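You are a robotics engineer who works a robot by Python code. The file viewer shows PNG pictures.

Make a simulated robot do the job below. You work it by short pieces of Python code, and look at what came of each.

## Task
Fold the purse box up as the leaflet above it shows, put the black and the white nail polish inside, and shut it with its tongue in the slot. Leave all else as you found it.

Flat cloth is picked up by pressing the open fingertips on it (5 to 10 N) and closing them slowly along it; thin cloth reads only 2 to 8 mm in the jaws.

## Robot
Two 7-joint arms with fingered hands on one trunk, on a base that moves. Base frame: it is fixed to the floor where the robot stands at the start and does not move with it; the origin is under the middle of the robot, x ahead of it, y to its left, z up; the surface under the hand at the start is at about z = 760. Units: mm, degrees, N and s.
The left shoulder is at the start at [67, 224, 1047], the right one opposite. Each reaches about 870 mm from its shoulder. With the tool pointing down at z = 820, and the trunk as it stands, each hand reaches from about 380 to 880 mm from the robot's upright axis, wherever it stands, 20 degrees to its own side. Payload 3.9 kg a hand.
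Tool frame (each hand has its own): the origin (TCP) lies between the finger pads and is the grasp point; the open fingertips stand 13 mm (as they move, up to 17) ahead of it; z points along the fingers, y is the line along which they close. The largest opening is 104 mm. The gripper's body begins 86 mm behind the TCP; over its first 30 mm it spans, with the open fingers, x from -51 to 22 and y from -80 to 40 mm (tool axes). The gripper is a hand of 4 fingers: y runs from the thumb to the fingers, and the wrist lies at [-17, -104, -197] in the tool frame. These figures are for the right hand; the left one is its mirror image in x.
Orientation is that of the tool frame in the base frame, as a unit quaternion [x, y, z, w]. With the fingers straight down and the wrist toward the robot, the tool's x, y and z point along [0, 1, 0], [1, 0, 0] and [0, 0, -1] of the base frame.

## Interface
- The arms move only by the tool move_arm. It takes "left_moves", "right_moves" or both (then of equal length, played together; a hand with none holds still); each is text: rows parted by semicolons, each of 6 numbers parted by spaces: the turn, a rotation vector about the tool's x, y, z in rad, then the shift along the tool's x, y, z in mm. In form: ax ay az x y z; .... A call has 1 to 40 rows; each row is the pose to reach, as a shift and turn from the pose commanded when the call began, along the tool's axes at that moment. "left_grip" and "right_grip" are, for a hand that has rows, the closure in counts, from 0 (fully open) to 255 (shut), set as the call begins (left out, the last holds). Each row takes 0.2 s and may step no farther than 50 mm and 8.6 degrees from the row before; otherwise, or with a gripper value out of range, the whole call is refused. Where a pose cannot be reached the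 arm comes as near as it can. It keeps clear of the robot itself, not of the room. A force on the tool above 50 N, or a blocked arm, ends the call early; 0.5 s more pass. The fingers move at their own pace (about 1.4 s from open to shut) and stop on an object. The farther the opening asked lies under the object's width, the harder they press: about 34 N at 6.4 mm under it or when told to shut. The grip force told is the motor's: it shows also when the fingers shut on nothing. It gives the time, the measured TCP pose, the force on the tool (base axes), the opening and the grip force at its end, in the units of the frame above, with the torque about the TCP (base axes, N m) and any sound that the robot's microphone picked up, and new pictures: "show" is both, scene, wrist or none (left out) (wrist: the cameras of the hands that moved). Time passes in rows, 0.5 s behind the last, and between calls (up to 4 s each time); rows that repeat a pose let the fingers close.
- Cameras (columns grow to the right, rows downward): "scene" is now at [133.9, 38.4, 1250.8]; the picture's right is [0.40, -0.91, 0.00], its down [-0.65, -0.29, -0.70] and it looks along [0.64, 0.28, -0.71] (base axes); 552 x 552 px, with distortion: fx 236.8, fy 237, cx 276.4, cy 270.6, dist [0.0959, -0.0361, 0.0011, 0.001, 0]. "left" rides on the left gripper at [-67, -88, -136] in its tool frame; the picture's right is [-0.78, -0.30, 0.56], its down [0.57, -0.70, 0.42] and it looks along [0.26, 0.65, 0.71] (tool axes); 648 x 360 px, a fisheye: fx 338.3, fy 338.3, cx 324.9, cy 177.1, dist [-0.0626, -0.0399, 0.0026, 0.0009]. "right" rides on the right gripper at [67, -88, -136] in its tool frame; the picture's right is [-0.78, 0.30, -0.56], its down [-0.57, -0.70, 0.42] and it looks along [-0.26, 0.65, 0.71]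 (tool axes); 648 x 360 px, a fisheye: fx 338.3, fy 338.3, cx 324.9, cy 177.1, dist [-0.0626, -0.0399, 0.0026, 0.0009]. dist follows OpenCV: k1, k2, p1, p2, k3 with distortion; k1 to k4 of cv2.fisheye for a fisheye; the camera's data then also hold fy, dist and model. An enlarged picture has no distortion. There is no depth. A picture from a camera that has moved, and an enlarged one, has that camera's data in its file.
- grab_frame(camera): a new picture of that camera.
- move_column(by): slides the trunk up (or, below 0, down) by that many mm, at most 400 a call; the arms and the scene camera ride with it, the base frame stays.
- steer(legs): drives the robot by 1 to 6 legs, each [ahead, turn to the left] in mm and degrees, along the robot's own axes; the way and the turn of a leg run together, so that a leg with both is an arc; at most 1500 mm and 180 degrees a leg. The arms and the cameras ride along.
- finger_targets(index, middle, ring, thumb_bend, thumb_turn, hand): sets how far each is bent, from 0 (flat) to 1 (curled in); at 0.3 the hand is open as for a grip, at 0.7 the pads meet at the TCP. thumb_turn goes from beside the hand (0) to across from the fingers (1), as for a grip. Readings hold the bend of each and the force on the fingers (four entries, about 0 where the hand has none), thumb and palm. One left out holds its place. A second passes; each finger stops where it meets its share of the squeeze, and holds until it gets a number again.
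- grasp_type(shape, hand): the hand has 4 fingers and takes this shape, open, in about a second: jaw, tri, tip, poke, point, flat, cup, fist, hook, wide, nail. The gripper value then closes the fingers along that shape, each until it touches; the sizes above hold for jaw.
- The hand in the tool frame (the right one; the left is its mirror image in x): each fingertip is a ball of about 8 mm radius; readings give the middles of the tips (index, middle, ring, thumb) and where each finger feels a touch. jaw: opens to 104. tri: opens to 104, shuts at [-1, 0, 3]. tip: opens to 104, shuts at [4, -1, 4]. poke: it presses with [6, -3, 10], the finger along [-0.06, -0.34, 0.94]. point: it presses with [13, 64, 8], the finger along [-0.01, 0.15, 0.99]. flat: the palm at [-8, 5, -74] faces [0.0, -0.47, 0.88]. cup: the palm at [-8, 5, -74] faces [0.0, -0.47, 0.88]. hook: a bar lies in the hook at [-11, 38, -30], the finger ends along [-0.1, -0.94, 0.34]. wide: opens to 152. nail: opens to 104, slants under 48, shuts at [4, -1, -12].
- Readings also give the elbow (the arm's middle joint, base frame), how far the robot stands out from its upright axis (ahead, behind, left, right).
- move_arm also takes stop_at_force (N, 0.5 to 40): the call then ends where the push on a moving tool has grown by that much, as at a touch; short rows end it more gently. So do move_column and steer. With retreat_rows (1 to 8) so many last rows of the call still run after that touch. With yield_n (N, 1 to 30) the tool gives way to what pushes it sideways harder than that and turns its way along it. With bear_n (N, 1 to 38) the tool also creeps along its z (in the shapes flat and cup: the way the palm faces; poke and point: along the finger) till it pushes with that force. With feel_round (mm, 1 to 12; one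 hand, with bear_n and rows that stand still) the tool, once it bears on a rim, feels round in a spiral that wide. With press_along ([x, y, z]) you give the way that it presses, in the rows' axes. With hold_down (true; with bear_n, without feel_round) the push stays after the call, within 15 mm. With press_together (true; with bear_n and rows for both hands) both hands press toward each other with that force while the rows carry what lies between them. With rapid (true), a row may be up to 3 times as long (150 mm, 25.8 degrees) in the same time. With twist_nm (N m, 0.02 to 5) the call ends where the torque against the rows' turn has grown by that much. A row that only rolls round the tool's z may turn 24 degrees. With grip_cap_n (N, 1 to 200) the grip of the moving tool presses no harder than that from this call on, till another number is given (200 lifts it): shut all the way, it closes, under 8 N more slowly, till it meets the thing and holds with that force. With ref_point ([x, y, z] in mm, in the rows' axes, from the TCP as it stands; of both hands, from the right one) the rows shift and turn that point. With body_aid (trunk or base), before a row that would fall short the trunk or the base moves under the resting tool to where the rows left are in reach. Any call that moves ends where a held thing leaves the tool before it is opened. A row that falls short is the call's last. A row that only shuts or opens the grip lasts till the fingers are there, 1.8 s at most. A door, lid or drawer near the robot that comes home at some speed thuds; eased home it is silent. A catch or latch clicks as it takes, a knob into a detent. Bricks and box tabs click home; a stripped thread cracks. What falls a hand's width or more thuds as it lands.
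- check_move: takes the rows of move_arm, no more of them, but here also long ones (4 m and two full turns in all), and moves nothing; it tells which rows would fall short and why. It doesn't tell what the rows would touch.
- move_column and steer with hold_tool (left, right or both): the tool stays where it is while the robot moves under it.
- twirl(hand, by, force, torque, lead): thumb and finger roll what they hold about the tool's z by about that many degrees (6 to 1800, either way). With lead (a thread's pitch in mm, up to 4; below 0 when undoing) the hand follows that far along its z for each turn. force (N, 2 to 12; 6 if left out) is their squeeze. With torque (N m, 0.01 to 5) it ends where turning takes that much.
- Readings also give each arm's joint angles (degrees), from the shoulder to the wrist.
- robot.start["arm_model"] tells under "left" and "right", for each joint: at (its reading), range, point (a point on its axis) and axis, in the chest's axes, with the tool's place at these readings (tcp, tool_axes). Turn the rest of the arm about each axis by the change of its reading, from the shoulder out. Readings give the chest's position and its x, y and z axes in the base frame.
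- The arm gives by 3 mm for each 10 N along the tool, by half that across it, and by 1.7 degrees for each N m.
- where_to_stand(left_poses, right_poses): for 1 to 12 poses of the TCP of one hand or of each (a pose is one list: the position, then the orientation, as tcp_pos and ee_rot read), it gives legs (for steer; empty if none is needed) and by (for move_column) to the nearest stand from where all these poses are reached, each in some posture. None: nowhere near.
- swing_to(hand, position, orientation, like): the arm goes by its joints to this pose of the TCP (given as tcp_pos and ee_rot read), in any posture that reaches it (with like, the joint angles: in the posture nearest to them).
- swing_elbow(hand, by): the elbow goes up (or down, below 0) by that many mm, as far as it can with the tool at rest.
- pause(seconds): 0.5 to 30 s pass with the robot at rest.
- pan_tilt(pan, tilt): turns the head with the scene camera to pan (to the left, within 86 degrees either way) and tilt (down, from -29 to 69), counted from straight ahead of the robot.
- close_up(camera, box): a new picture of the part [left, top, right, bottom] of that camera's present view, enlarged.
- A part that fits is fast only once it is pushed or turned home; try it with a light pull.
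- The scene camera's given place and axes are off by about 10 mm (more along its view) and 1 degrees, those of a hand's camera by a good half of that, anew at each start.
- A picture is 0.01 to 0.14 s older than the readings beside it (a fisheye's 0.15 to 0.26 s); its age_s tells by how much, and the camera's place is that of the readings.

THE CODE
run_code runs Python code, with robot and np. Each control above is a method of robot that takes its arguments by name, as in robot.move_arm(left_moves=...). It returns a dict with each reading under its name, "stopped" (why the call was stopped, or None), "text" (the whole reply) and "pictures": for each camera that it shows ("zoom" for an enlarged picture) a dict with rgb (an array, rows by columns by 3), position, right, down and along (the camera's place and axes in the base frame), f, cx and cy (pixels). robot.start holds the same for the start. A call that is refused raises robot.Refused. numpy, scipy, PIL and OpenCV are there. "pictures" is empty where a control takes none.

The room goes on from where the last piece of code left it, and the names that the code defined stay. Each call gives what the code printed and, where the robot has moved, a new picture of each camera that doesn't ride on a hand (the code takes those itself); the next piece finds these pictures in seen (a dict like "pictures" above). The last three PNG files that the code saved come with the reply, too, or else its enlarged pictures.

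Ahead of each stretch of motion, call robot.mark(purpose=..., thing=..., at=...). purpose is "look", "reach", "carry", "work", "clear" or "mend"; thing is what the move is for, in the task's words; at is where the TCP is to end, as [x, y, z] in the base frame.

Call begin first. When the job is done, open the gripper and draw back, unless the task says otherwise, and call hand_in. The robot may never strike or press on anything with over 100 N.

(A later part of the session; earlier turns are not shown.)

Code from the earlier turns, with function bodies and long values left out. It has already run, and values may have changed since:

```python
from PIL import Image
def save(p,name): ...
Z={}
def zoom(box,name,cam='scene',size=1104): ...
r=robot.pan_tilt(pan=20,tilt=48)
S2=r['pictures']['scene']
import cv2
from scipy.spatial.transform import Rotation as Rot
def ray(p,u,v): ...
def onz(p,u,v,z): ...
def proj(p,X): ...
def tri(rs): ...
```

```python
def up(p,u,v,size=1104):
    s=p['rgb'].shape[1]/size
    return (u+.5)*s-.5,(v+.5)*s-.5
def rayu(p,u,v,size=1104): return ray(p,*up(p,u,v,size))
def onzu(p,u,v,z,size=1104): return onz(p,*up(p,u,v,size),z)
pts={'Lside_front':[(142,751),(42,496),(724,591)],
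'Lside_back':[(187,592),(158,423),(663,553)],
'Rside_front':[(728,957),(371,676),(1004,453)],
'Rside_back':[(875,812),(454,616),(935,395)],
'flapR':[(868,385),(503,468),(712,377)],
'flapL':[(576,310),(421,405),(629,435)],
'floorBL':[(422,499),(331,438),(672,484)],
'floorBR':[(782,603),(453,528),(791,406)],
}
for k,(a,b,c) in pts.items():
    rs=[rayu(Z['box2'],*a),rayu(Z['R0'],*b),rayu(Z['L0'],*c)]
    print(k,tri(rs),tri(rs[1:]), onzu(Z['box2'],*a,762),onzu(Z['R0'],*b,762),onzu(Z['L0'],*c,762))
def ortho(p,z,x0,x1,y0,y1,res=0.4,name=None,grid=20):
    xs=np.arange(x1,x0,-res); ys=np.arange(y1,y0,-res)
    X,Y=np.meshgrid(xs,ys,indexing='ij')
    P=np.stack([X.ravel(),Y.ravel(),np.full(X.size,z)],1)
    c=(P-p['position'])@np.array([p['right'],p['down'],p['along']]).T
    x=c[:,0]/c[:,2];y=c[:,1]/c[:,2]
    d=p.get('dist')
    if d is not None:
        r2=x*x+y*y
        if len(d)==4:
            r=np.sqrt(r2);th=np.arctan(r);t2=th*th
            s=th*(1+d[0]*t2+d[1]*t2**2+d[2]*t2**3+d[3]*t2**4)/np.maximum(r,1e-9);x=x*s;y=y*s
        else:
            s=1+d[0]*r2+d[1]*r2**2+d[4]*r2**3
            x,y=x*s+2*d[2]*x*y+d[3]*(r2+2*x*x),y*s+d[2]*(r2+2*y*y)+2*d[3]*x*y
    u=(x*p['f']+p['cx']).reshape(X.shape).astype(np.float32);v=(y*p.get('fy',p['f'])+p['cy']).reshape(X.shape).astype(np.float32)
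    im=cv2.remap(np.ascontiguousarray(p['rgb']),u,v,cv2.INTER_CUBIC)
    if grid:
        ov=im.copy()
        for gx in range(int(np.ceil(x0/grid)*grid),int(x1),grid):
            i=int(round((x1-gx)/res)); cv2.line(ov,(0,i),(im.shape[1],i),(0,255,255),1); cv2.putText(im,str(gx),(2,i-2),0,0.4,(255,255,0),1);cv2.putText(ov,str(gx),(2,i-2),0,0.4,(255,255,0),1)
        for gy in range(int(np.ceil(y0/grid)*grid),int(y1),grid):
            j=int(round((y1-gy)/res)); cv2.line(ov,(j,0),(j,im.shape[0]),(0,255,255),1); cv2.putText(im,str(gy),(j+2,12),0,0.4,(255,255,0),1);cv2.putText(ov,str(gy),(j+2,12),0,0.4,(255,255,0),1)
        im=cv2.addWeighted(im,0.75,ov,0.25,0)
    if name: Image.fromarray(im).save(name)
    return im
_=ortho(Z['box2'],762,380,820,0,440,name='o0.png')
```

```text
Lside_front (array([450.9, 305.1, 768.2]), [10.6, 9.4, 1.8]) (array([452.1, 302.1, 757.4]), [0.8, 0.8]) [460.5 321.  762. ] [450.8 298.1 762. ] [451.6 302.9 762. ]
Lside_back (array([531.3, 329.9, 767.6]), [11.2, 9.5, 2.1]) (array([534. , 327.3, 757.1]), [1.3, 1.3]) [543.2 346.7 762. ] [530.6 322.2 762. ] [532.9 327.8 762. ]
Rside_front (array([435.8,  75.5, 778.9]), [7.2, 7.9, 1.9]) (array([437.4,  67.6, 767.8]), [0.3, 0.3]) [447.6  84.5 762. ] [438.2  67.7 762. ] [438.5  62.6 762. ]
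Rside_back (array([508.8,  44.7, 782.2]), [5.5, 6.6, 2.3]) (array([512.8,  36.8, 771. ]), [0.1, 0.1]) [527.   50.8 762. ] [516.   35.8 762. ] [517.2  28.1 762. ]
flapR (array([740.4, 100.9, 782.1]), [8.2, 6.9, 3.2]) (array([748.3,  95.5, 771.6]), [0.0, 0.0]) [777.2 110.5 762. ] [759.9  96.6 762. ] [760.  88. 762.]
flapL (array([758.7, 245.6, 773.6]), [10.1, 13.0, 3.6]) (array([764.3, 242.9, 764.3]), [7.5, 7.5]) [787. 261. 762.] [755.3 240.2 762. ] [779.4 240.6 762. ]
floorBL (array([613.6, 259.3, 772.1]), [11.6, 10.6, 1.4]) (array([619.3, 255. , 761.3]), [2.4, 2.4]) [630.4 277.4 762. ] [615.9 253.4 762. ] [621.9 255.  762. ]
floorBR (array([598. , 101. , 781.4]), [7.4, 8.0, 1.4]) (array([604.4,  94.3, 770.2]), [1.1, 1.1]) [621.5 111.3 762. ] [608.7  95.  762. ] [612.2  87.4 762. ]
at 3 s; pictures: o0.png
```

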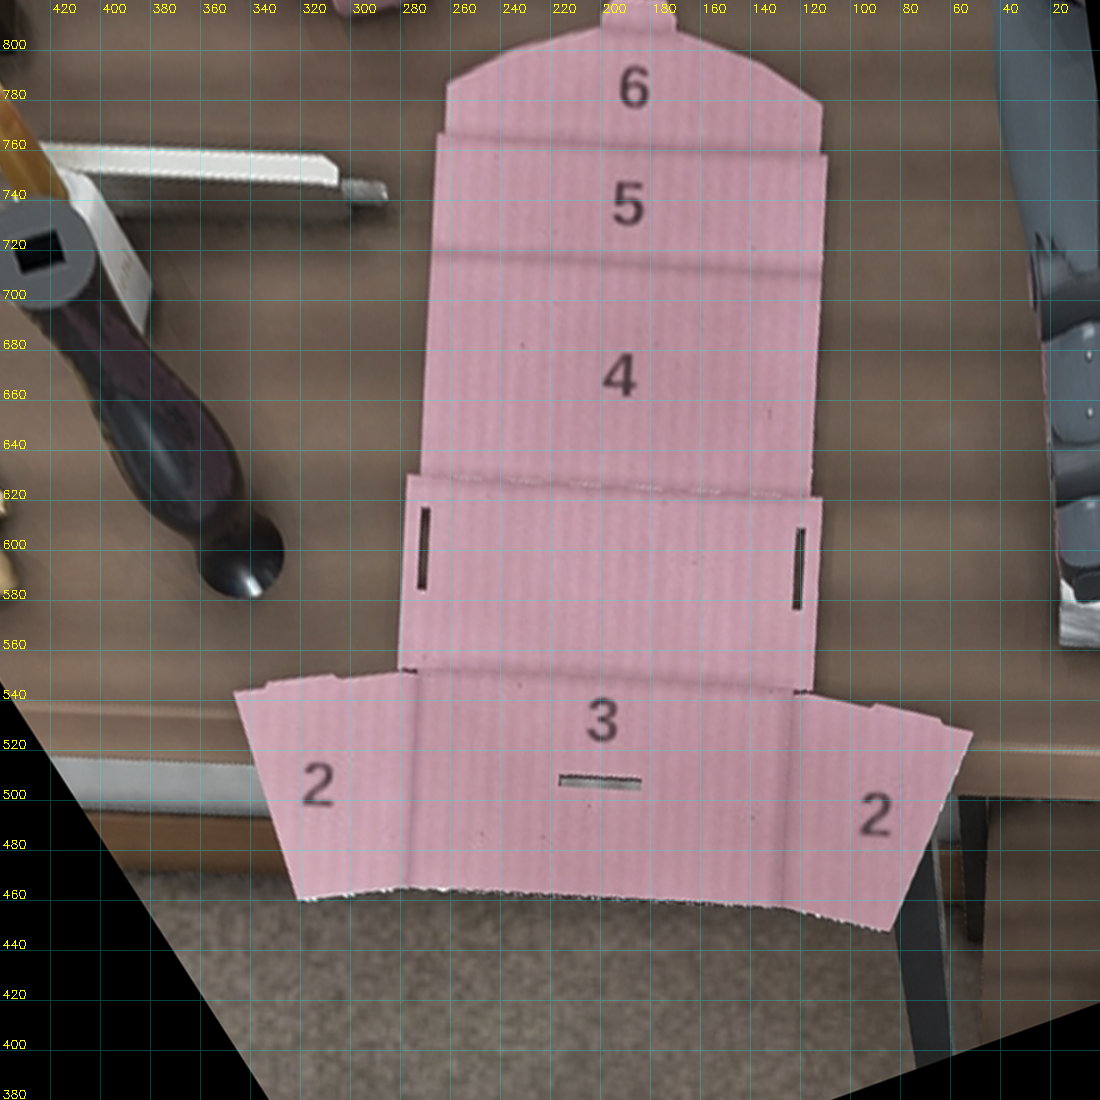

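```python
Z['s_tongue']=zoom([268,200,328,260],'z0.png')
Z['s_left']=zoom([208,240,268,300],'z1.png')
Z['s_lh']=zoom([80,130,190,240],'z2.png')
```

```text
at 3 s; pictures: z0.png, z1.png, z2.png
```

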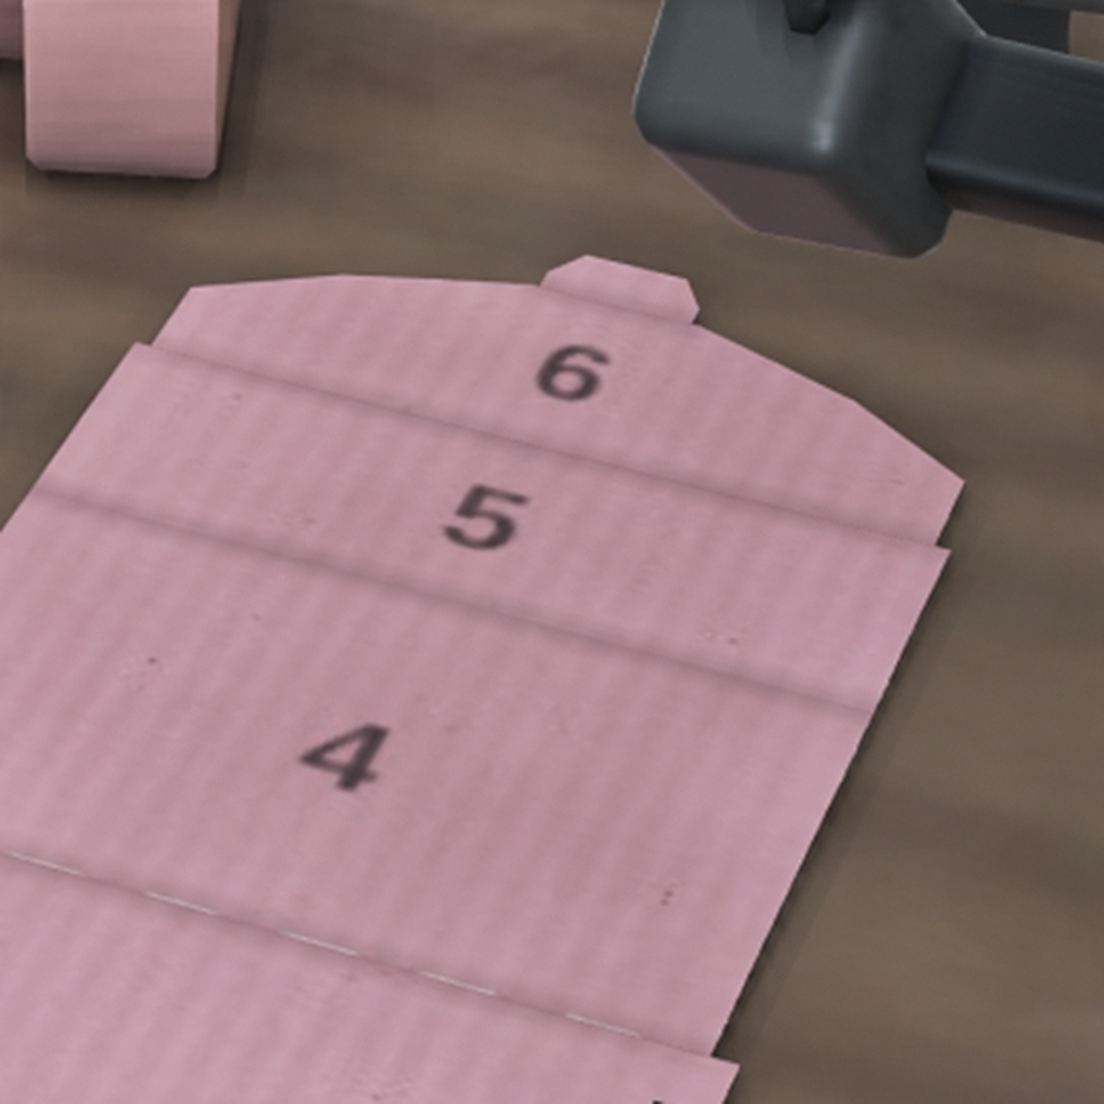

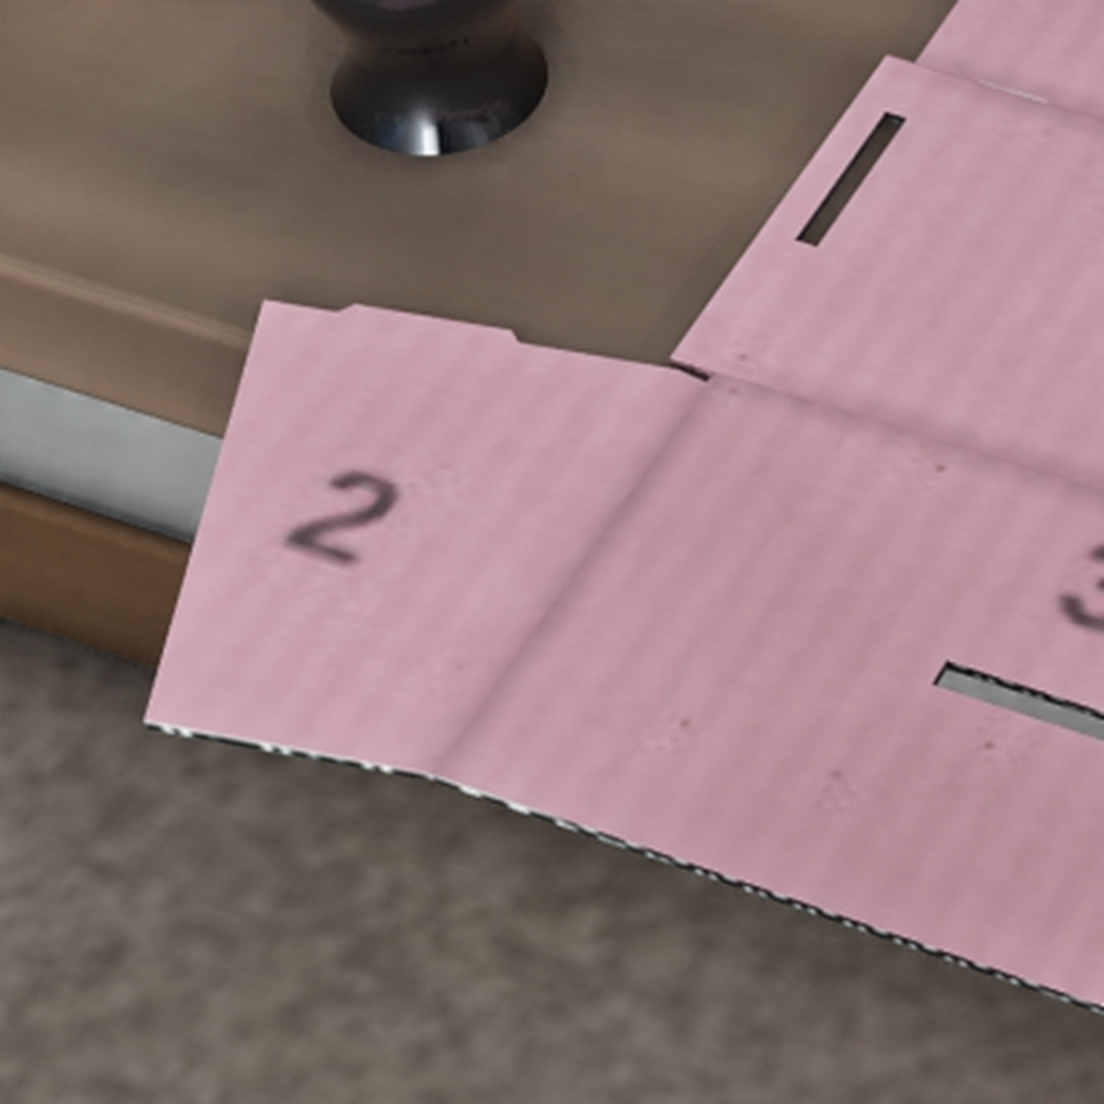

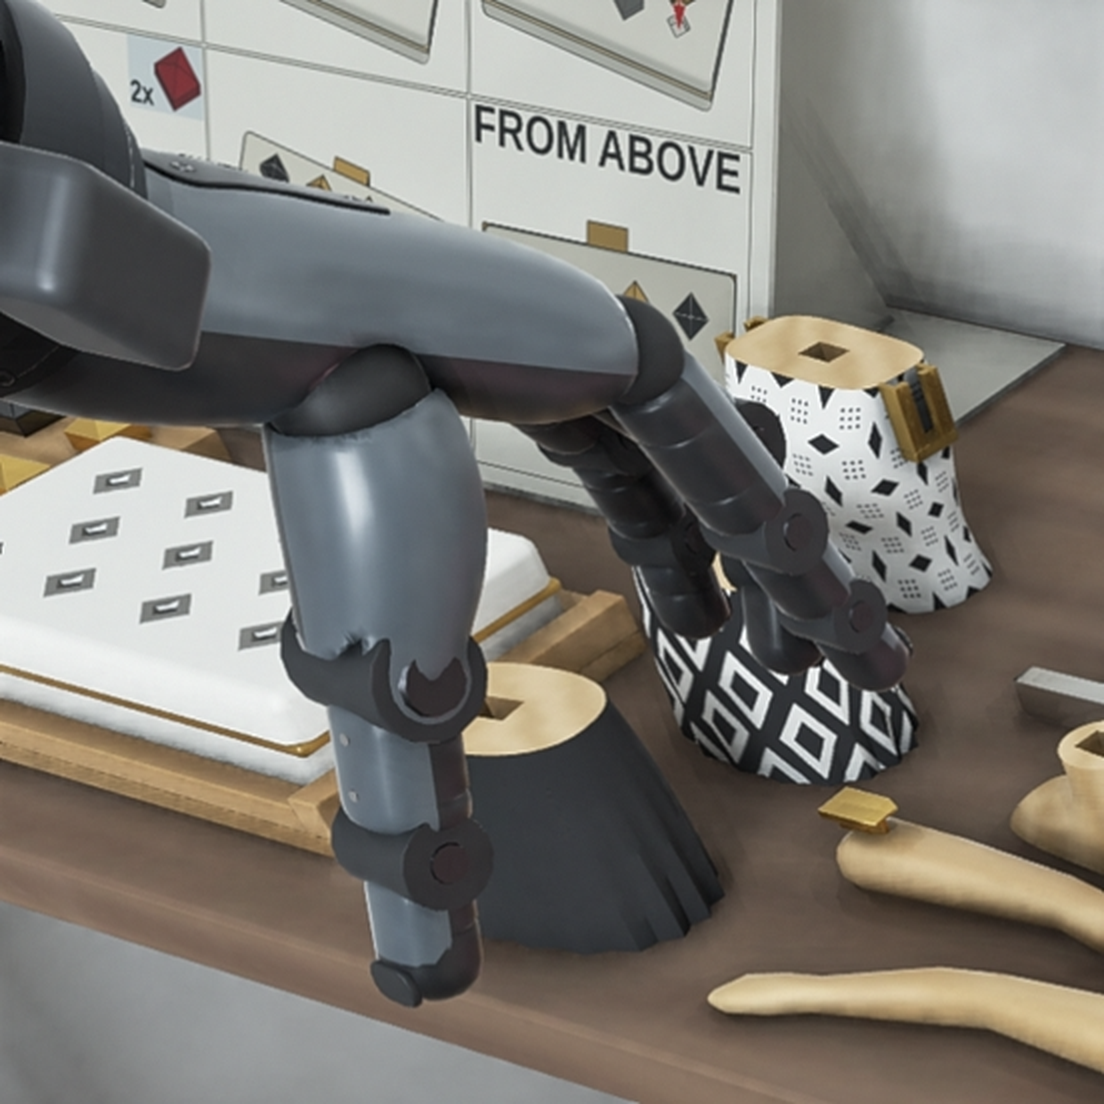

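```python
Z['R1']=zoom([110,10,280,180],'z0.png','right')
Z['R2']=zoom([30,130,210,310],'z1.png','right')
Z['L1']=zoom([270,10,470,210],'z2.png','left')
for k in ['R1','R2','L1']: print({a:v for a,v in Z[k].items() if a in('f','cx','cy')},Z[k]['rgb'].shape)
```

```text
{'f': 821.7, 'cx': 757.6, 'cy': 614.2} (648, 648, 3)
{'f': 461.6, 'cx': 813.4, 'cy': 193.8} (648, 648, 3)
{'f': 905.4, 'cx': 167.1, 'cy': 552.0} (648, 648, 3)
at 3 s; pictures: z0.png, z1.png, z2.png
```

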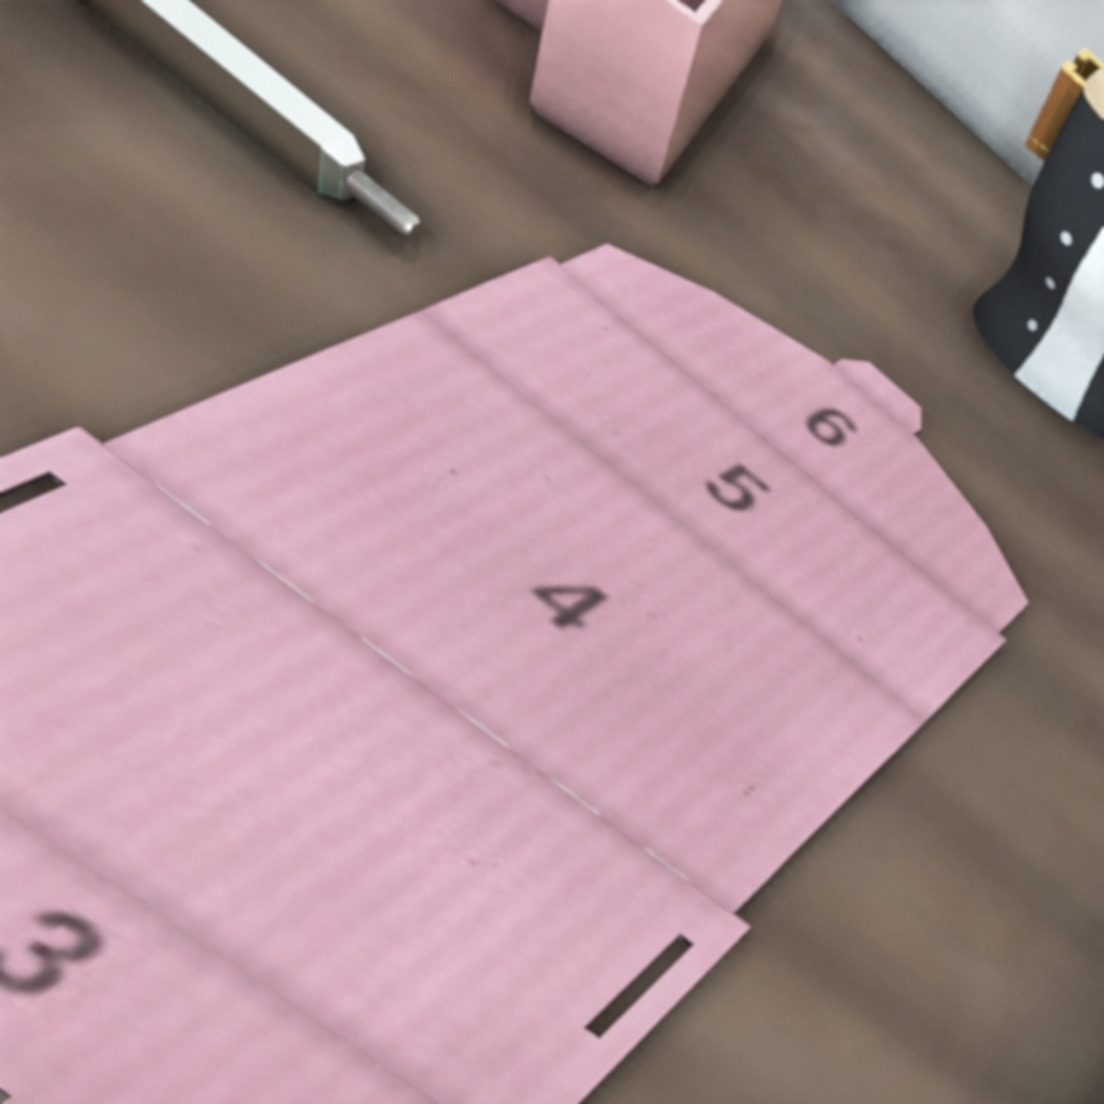

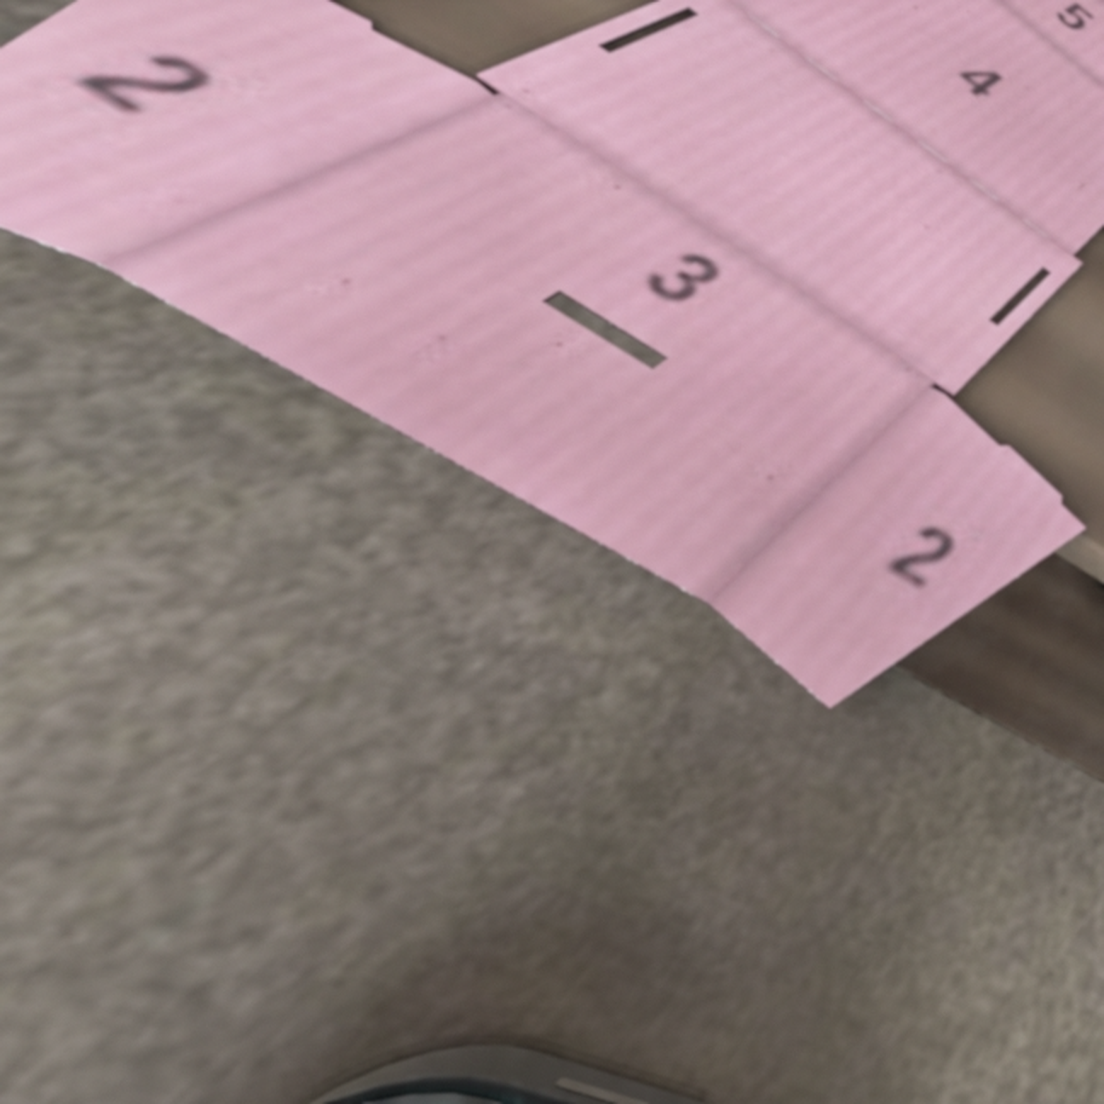

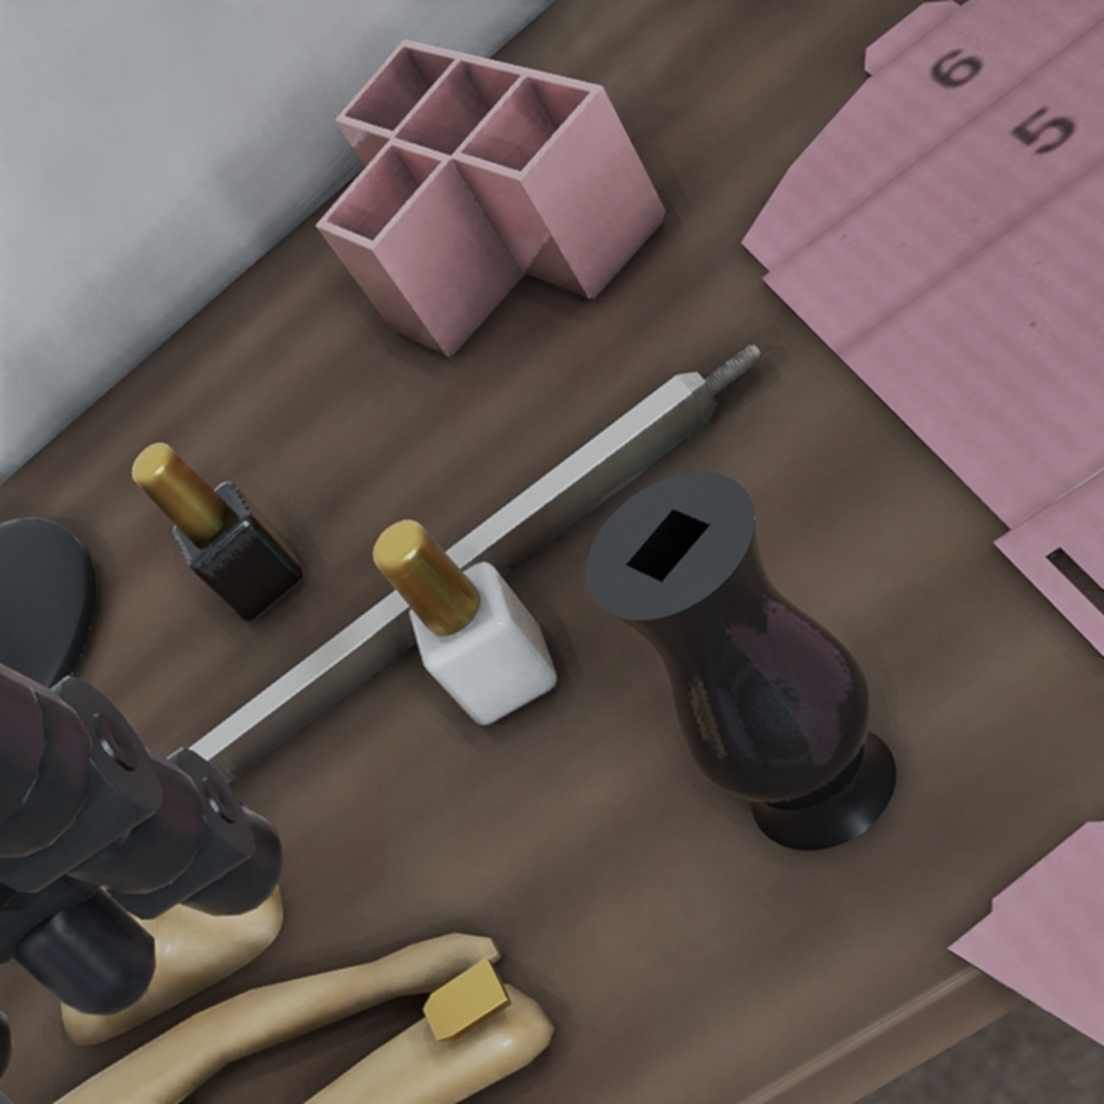

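```python
from scipy.optimize import least_squares
OBS={}
OBS['s_tongue']=('scene',dict(F6c_L=(191,288),F6m_L=(345,274),TGb_L=(540,285),TGt_L=(587,255),TGt_R=(686,278),TGb_R=(693,323),F6m_R=(855,400),F6c_R=(965,482),F6b_R=(938,546),T5_R=(950,550),T5_L=(136,342),F6b_L=(152,346),B4_R=(712,1057),FB_R=(739,1064),C5_R=(869,714),C5_L=(33,487)))
OBS['s_left']=('scene',dict(SB_L=(264,299),SF_L=(145,722),FF_L=(670,358),FB_L=(886,55),B4_L=(916,64),sbo_L=(886,112),sbi_L=(906,118),sfi_L=(817,247),sfo_L=(795,240),tsb_L=(946,661),tsf_L=(933,685),tabo_L=(356,304),tabi_L=(511,330),H2b_L=(709,379),H2f_L=(437,776)))
OBS['R1']=('right',dict(F6c_L=(607,243),T5_L=(552,257),F6b_L=(561,264),F6c_R=(1029,603),T5_R=(1006,640),FB_L=(79,427),B4_L=(103,442),FB_R=(750,927),B4_R=(735,913),sbi_R=(681,934),sbo_R=(694,943),sfo_R=(599,1038),sfi_R=(584,1028),TGb_L=(833,364),TGb_R=(915,433),C5_L=(420,313),C5_R=(925,722)))
OBS['R2']=('right',dict(FF_L=(476,74),FF_R=(955,395),FB_R=(1082,262),SB_R=(1086,527),SF_R=(829,709),tsb_L=(560,291),tsf_L=(542,301),tsb_R=(667,358),tsf_R=(653,369),sfo_L=(599,45),sfi_L=(609,52),sbi_L=(697,13),sbo_L=(687,8),H2f_R=(706,602),H2b_R=(932,385),H2b_L=(497,94)))
OBS['L1']=('left',dict(F6c_L=(742,242),T5_L=(763,278),FB_L=(995,543),B4_L=(1010,531),SB_L=(948,948),TGb_L=(871,76)))
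OBS['box2']=('scene',dict(SF_L=(142,751),SB_L=(187,592),SF_R=(728,957),SB_R=(875,812),F6c_R=(868,385),F6c_L=(576,310),FB_L=(422,499),FB_R=(782,603)))
OBS['R0']=('right',dict(SF_L=(42,496),SB_L=(158,423),SF_R=(371,676),SB_R=(454,616)))
OBS['L0']=('left',dict(SF_L=(724,591),SB_L=(663,553),SF_R=(1004,453),SB_R=(935,395),F6c_R=(712,377),FB_R=(791,406)))
st=robot.start
def toolR(q): return Rot.from_quat(q).as_matrix()
def tipW(s,h,i): return np.array(s[h+'_tcp_pos'])+toolR(s[h+'_ee_rot'])@np.array(s[h+'_fingertips'][i])
KNOWN=[('s_lh','scene',(432,962),tipW(st,'left',3)),('s_lh','scene',(868,652),tipW(st,'left',0)),('box2','scene',(1034,718),tipW(st,'right',3)),
 ('L1','left',(232,862),tipW(st,'left',0)),('L1','left',(97,958),tipW(st,'left',1)),('L0','left',(588,712),tipW(st,'left',3)),('R0','right',(521,697),tipW(st,'right',3)),('R0','right',(564,536),tipW(st,'right',0))]
def corr(p,e):
    q=dict(p); M=np.array([p['right'],p['down'],p['along']]).T
    U,_,Vt=np.linalg.svd(M);M=U@Vt
    q['position']=np.array(p['position'])+M@e[:3]
    M2=M@Rot.from_rotvec(np.radians(e[3:6])).as_matrix()
    q['right'],q['down'],q['along']=M2.T
    return q
KP=dict(FF=(0,81),FB=(76,81),B4=(76,77),C5=(163,77),T5=(209,77),F6b=(209,74),F6c=(229,74),F6m=(243,50),TGb=(254,15),TGt=(266,10),SF=(-94,117),SB=(-13,146),sbo=(64,76),sbi=(64,72),sfo=(31,76),sfi=(31,72),tsb=(-38,16),tsf=(-43,16),tabo=(-9,133),tabi=(-4,108),H2b=(0,75),H2f=(-86,75))
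names=list(KP); cams=['scene','left','right']
def unpack(x):
    E={c:x[6*i:6*i+6] for i,c in enumerate(cams)}
    pose=x[18:22]; kp={n:x[22+2*i:24+2*i] for i,n in enumerate(names)}
    return E,pose,kp
def kpW(pose,kp,n):
    a,s=n.split('_'); u,v=kp[a]; v=v*(1 if s=='L' else -1); t=np.radians(pose[3])
    return np.array([pose[0]+u*np.cos(t)-v*np.sin(t),pose[1]+u*np.sin(t)+v*np.cos(t),pose[2]])
EXTRA=[]
def res(x):
    E,pose,kp=unpack(x); r=[]
    for k,(c,o) in OBS.items():
        p=corr(Z[k],E[c]); 
        q=proj(p,[kpW(pose,kp,n) for n in o]); t=np.array([up(p,*o[n]) for n in o])
        r+=list(((q-t)/0.8).ravel())
    for k,c,uv,X in KNOWN:
        p=corr(Z[k],E[c]); d=np.linalg.norm(X-p['position'])
        r+=list((proj(p,X)[0]-np.array(up(p,*uv)))/(2.0/d*p['f']))
    r+=list(E['scene']/np.array([7,7,10,.7,.7,.7]))+list(E['left']/np.array([4,4,5,.4,.4,.4]))+list(E['right']/np.array([4,4,5,.4,.4,.4]))
    r+=[kp['H2b'][0]/0.05,(pose[2]-762)/8]
    for f in EXTRA: r+=list(f(E,pose,kp))
    return np.array(r)
x0=np.r_[np.zeros(18),535,180,762,-3,np.array([KP[n] for n in names],float).ravel()]
sol=least_squares(res,x0,loss='soft_l1'); E,pose,kp=unpack(sol.x)
np.set_printoptions(precision=2)
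print(E,pose,sol.cost,len(sol.fun)); print({n:kp[n].round(1).tolist() for n in names})
print(np.sqrt(np.diag(np.linalg.inv(sol.jac.T@sol.jac)))[:22])
print(sol.fun.round(1))
```

```text
{'scene': array([ 7.92,  8.78, -7.77, -0.2 ,  0.23,  0.12]), 'left': array([ 0.27, -0.39,  5.68,  0.03,  0.13,  0.54]), 'right': array([ 2.18, -0.49, -7.17,  0.29,  0.12,  0.27])} [535.85 182.35 762.87  -3.25] 35.617536244647326 212
{'FF': [1.6, 82.7], 'FB': [77.8, 82.4], 'B4': [78.2, 77.8], 'C5': [165.9, 77.1], 'T5': [213.4, 77.3], 'F6b': [213.7, 74.5], 'F6c': [233.0, 74.5], 'F6m': [248.3, 49.6], 'TGb': [259.3, 15.1], 'TGt': [271.8, 9.8], 'SF': [-92.6, 117.6], 'SB': [-11.9, 147.1], 'sbo': [65.0, 76.4], 'sbi': [65.1, 72.9], 'sfo': [32.6, 76.4], 'sfi': [32.5, 72.7], 'tsb': [-37.6, 16.3], 'tsf': [-42.3, 16.3], 'tabo': [-7.2, 133.4], 'tabi': [-2.7, 108.2], 'H2b': [0.0, 74.9], 'H2f': [-85.1, 73.8]}
[2.21 1.66 2.1  0.13 0.19 0.16 1.24 1.26 2.15 0.19 0.24 0.23 1.32 1.08 1.91 0.14 0.2  0.16 1.97 0.93 2.96 0.2 ]
[ 0.1 -0.3  0.2 -0.  -0.7 -0.2  0.7  0.   0.5  0.6  0.  -0.3  0.1  0.2  0.1 -0.  -2.  -0.6 -0.3 -0.1  0.2  0.1 -0.8 -0.8 -0.3 -1.1  0.1  0.9  0.6  0.  -0.5
  2.2  0.4  0.1 -0.2 -0.7 -0.4 -0.3  1.1  0.1 -1.1 -1.9  0.2  0.6 -0.2  0.2 -0.1 -0.2  0.8  0.   0.5  0.7 -0.3 -0.  -0.  -0.  -0.  -0.   0.2 -0.4 -0.2 -0.
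  0.1  0.7 -0.9 -0.2 -0.4 -0.1  0.2  0.1  0.3 -0.6 -0.1  0.  -0.7  0.1  0.2 -0.2 -0.3  0.   0.4  0.3  0.3  0.9  0.4  0.3  0.1  0.   0.4 -0.3 -0.2  0.6  0.5
 -0.7 -0.5 -1.4  0.2  0.1 -0.5 -0.1  0.3  0.8  0.2  0.6  0.1 -0.9 -0.4 -0.5  0.3 -0.2  0.5 -0.1 -0.3 -0.1 -0.4  0.2  0.1  0.7  0.8  0.7  1.2 -0.5 -0.1 -0.3
 -0.4 -0.1 -0.4 -0.1 -0.1  0.7 -0.1 -0.1 -0.5 -0.1  0.6 -0.6 -0.2  0.4  0.9 -0.4  0.3  0.5  0.5  0.3 -0.1  0.3  0.2  0.2 -0.2 -0.2 -0.1  0.9  0.7  0.8  0.3
  1.1 -0.4 -0.1  0.3 -0.1 -1.  -0.4 -0.1  0.4  1.3  1.1 -0.3  0.2  0.5  0.4 -1.8 -0.2 -4.5 -0.9 -2.   0.7 -1.  -1.3 -0.1  0.7  0.6 -0.3 -0.1  0.1  0.4 -0.2
 -0.2 -1.2  0.3  0.2 -1.2  2.3  1.1  1.3 -0.8 -0.3  0.3  0.2  0.1 -0.1  1.1  0.1  0.3  1.3  0.5 -0.1 -1.4  0.7  0.3  0.7  0.   0.1]
at 3 s; pictures: none, as the robot has not moved
```

```python
np.set_printoptions(precision=1)
CAM=dict(box0='scene',box1='scene',box2='scene',s_tongue='scene',s_left='scene',s_lh='scene',R0='right',R1='right',R2='right',L0='left',L1='left')
def C(k): return corr(Z[k],E[CAM[k]])
def T(*obs): return tri([rayu(C(k),u,v) for k,u,v in obs])
def G(k,u,v,z=761): return onzu(C(k),u,v,z)
print('post top',T(('L1',668,545),('box2',220,319),('R0',192,288),('box1',405,492)))
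print('post top rim',[G('L1',u,v,858) for u,v in [(588,575),(752,510),(700,472),(640,620)]])
print('post base',[G('box2',u,v) for u,v in [(213,515),(295,511),(252,538)]])
print('white cap',T(('L1',399,544),('box2',235,239),('R0',265,281),('box1',470,325)))
print('black cap',T(('L1',152,464),('box2',245,101),('R0',313,245),('box1',517,110)))
print('white base',[G('L1',u,v) for u,v in [(485,727),(558,683),(425,668)]], [G('box1',u,v) for u,v in [(497,520),(564,445)]])
print('black base',[G('L1',u,v) for u,v in [(250,621),(303,577)]], [G('box1',u,v) for u,v in [(487,273),(555,265),(592,212)]])
print('org',T(('L1',597,85),('box2',604,65)),T(('L1',524,174),('box2',513,171)),T(('L1',590,298),('box2',514,266),('R1',531,103)),T(('L1',665,214),('box2',585,269),('R1',655,186)), T(('L1',318,224),('box2',453,95)))
print('rod tip',T(('L1',755,350),('box2',497,350),('R1',412,225)))
print('table edge',[G('s_left',0,258),G('s_left',245,335),G('box2',880,822),G('box2',1100,885)])
print('wall',G('box2',600,113),G('box2',100,12),G('R1',840,5))
print('tray',G('L0',932,360),G('L0',752,325),G('box2',988,768),T(('L0',940,325),('R0',497,600)))
print('ball',T(('L0',726,319),('R0',562,479)))
print('shelf',T(('L0',560,130),('R0',650,180)),T(('L0',565,150),('R0',632,205)))
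print('torso',T(('L0',637,330),('box2',862,86),('R0',530,383)))
Z['s_pol']=zoom([210,175,260,225],'z0.png');CAM['s_pol']='scene'
_=ortho(corr(S2,E['scene']),761,380,940,-100,600,res=0.6,name='o0.png',grid=50)
```

```text
post top (array([590.2, 328.3, 860.7]), [0.7, 0.2, 0.5, 1.4])
post top rim [array([599.4, 344. , 858. ]), array([585.2, 311.9, 858. ]), array([603.1, 314. , 858. ]), array([579.9, 341.5, 858. ])]
post base [array([580.2, 343.6, 761. ]), array([594.7, 311.1, 761. ]), array([572.8, 321. , 761. ])]
white cap (array([684.6, 375.3, 829.1]), [1.2, 0.4, 1.1, 2.2])
black cap (array([795.8, 426.5, 828.7]), [1.4, 0.5, 1.1, 2.3])
white base [array([676.2, 390. , 761. ]), array([672.4, 365.6, 761. ]), array([712.3, 395.8, 761. ])] [array([674.6, 368.5, 761. ]), array([701.2, 362.8, 761. ])]
black base [array([786.6, 438.9, 761. ]), array([786.7, 414.9, 761. ])] [array([790.6, 441.4, 761. ]), array([789.9, 416.2, 761. ]), array([817.7, 417.8, 761. ])]
org (array([813.1, 251.6, 842.6]), [25.4, 25.4]) (array([797.1, 285. , 817.3]), [0.6, 0.6]) (array([799.3, 286.1, 763.7]), [0.4, 0.9, 0.5]) (array([808.7, 251.6, 762.9]), [0.6, 0.3, 0.6]) (array([856.3, 340.5, 817. ]), [0.0, 0.0])
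rod tip (array([722.8, 265.7, 769. ]), [0.2, 0.2, 0.1])
table edge [array([528., 375., 761.]), array([525.8, 330.2, 761. ]), array([513.3,  33.6, 761. ]), array([512.1, -46.5, 761. ])]
wall [961.4 295.1 761. ] [971.9 627.8 761. ] [967.2 280.1 761. ]
tray [549.8  -1.3 761. ] [792.7  -8.5 761. ] [552.4   0.6 761. ] (array([544.3,  11.8, 804.7]), [5.3, 5.3])
ball (array([834.5,   3.3, 775.7]), [0.8, 0.8])
shelf (array([ 887. ,  139.5, 1083.4]), [3.8, 3.8]) (array([ 886.5,  142.3, 1066. ]), [0.2, 0.2])
torso (array([859.3, 136.8, 858. ]), [0.7, 4.4, 4.3])
at 3 s; pictures: z0.png, o0.png
```

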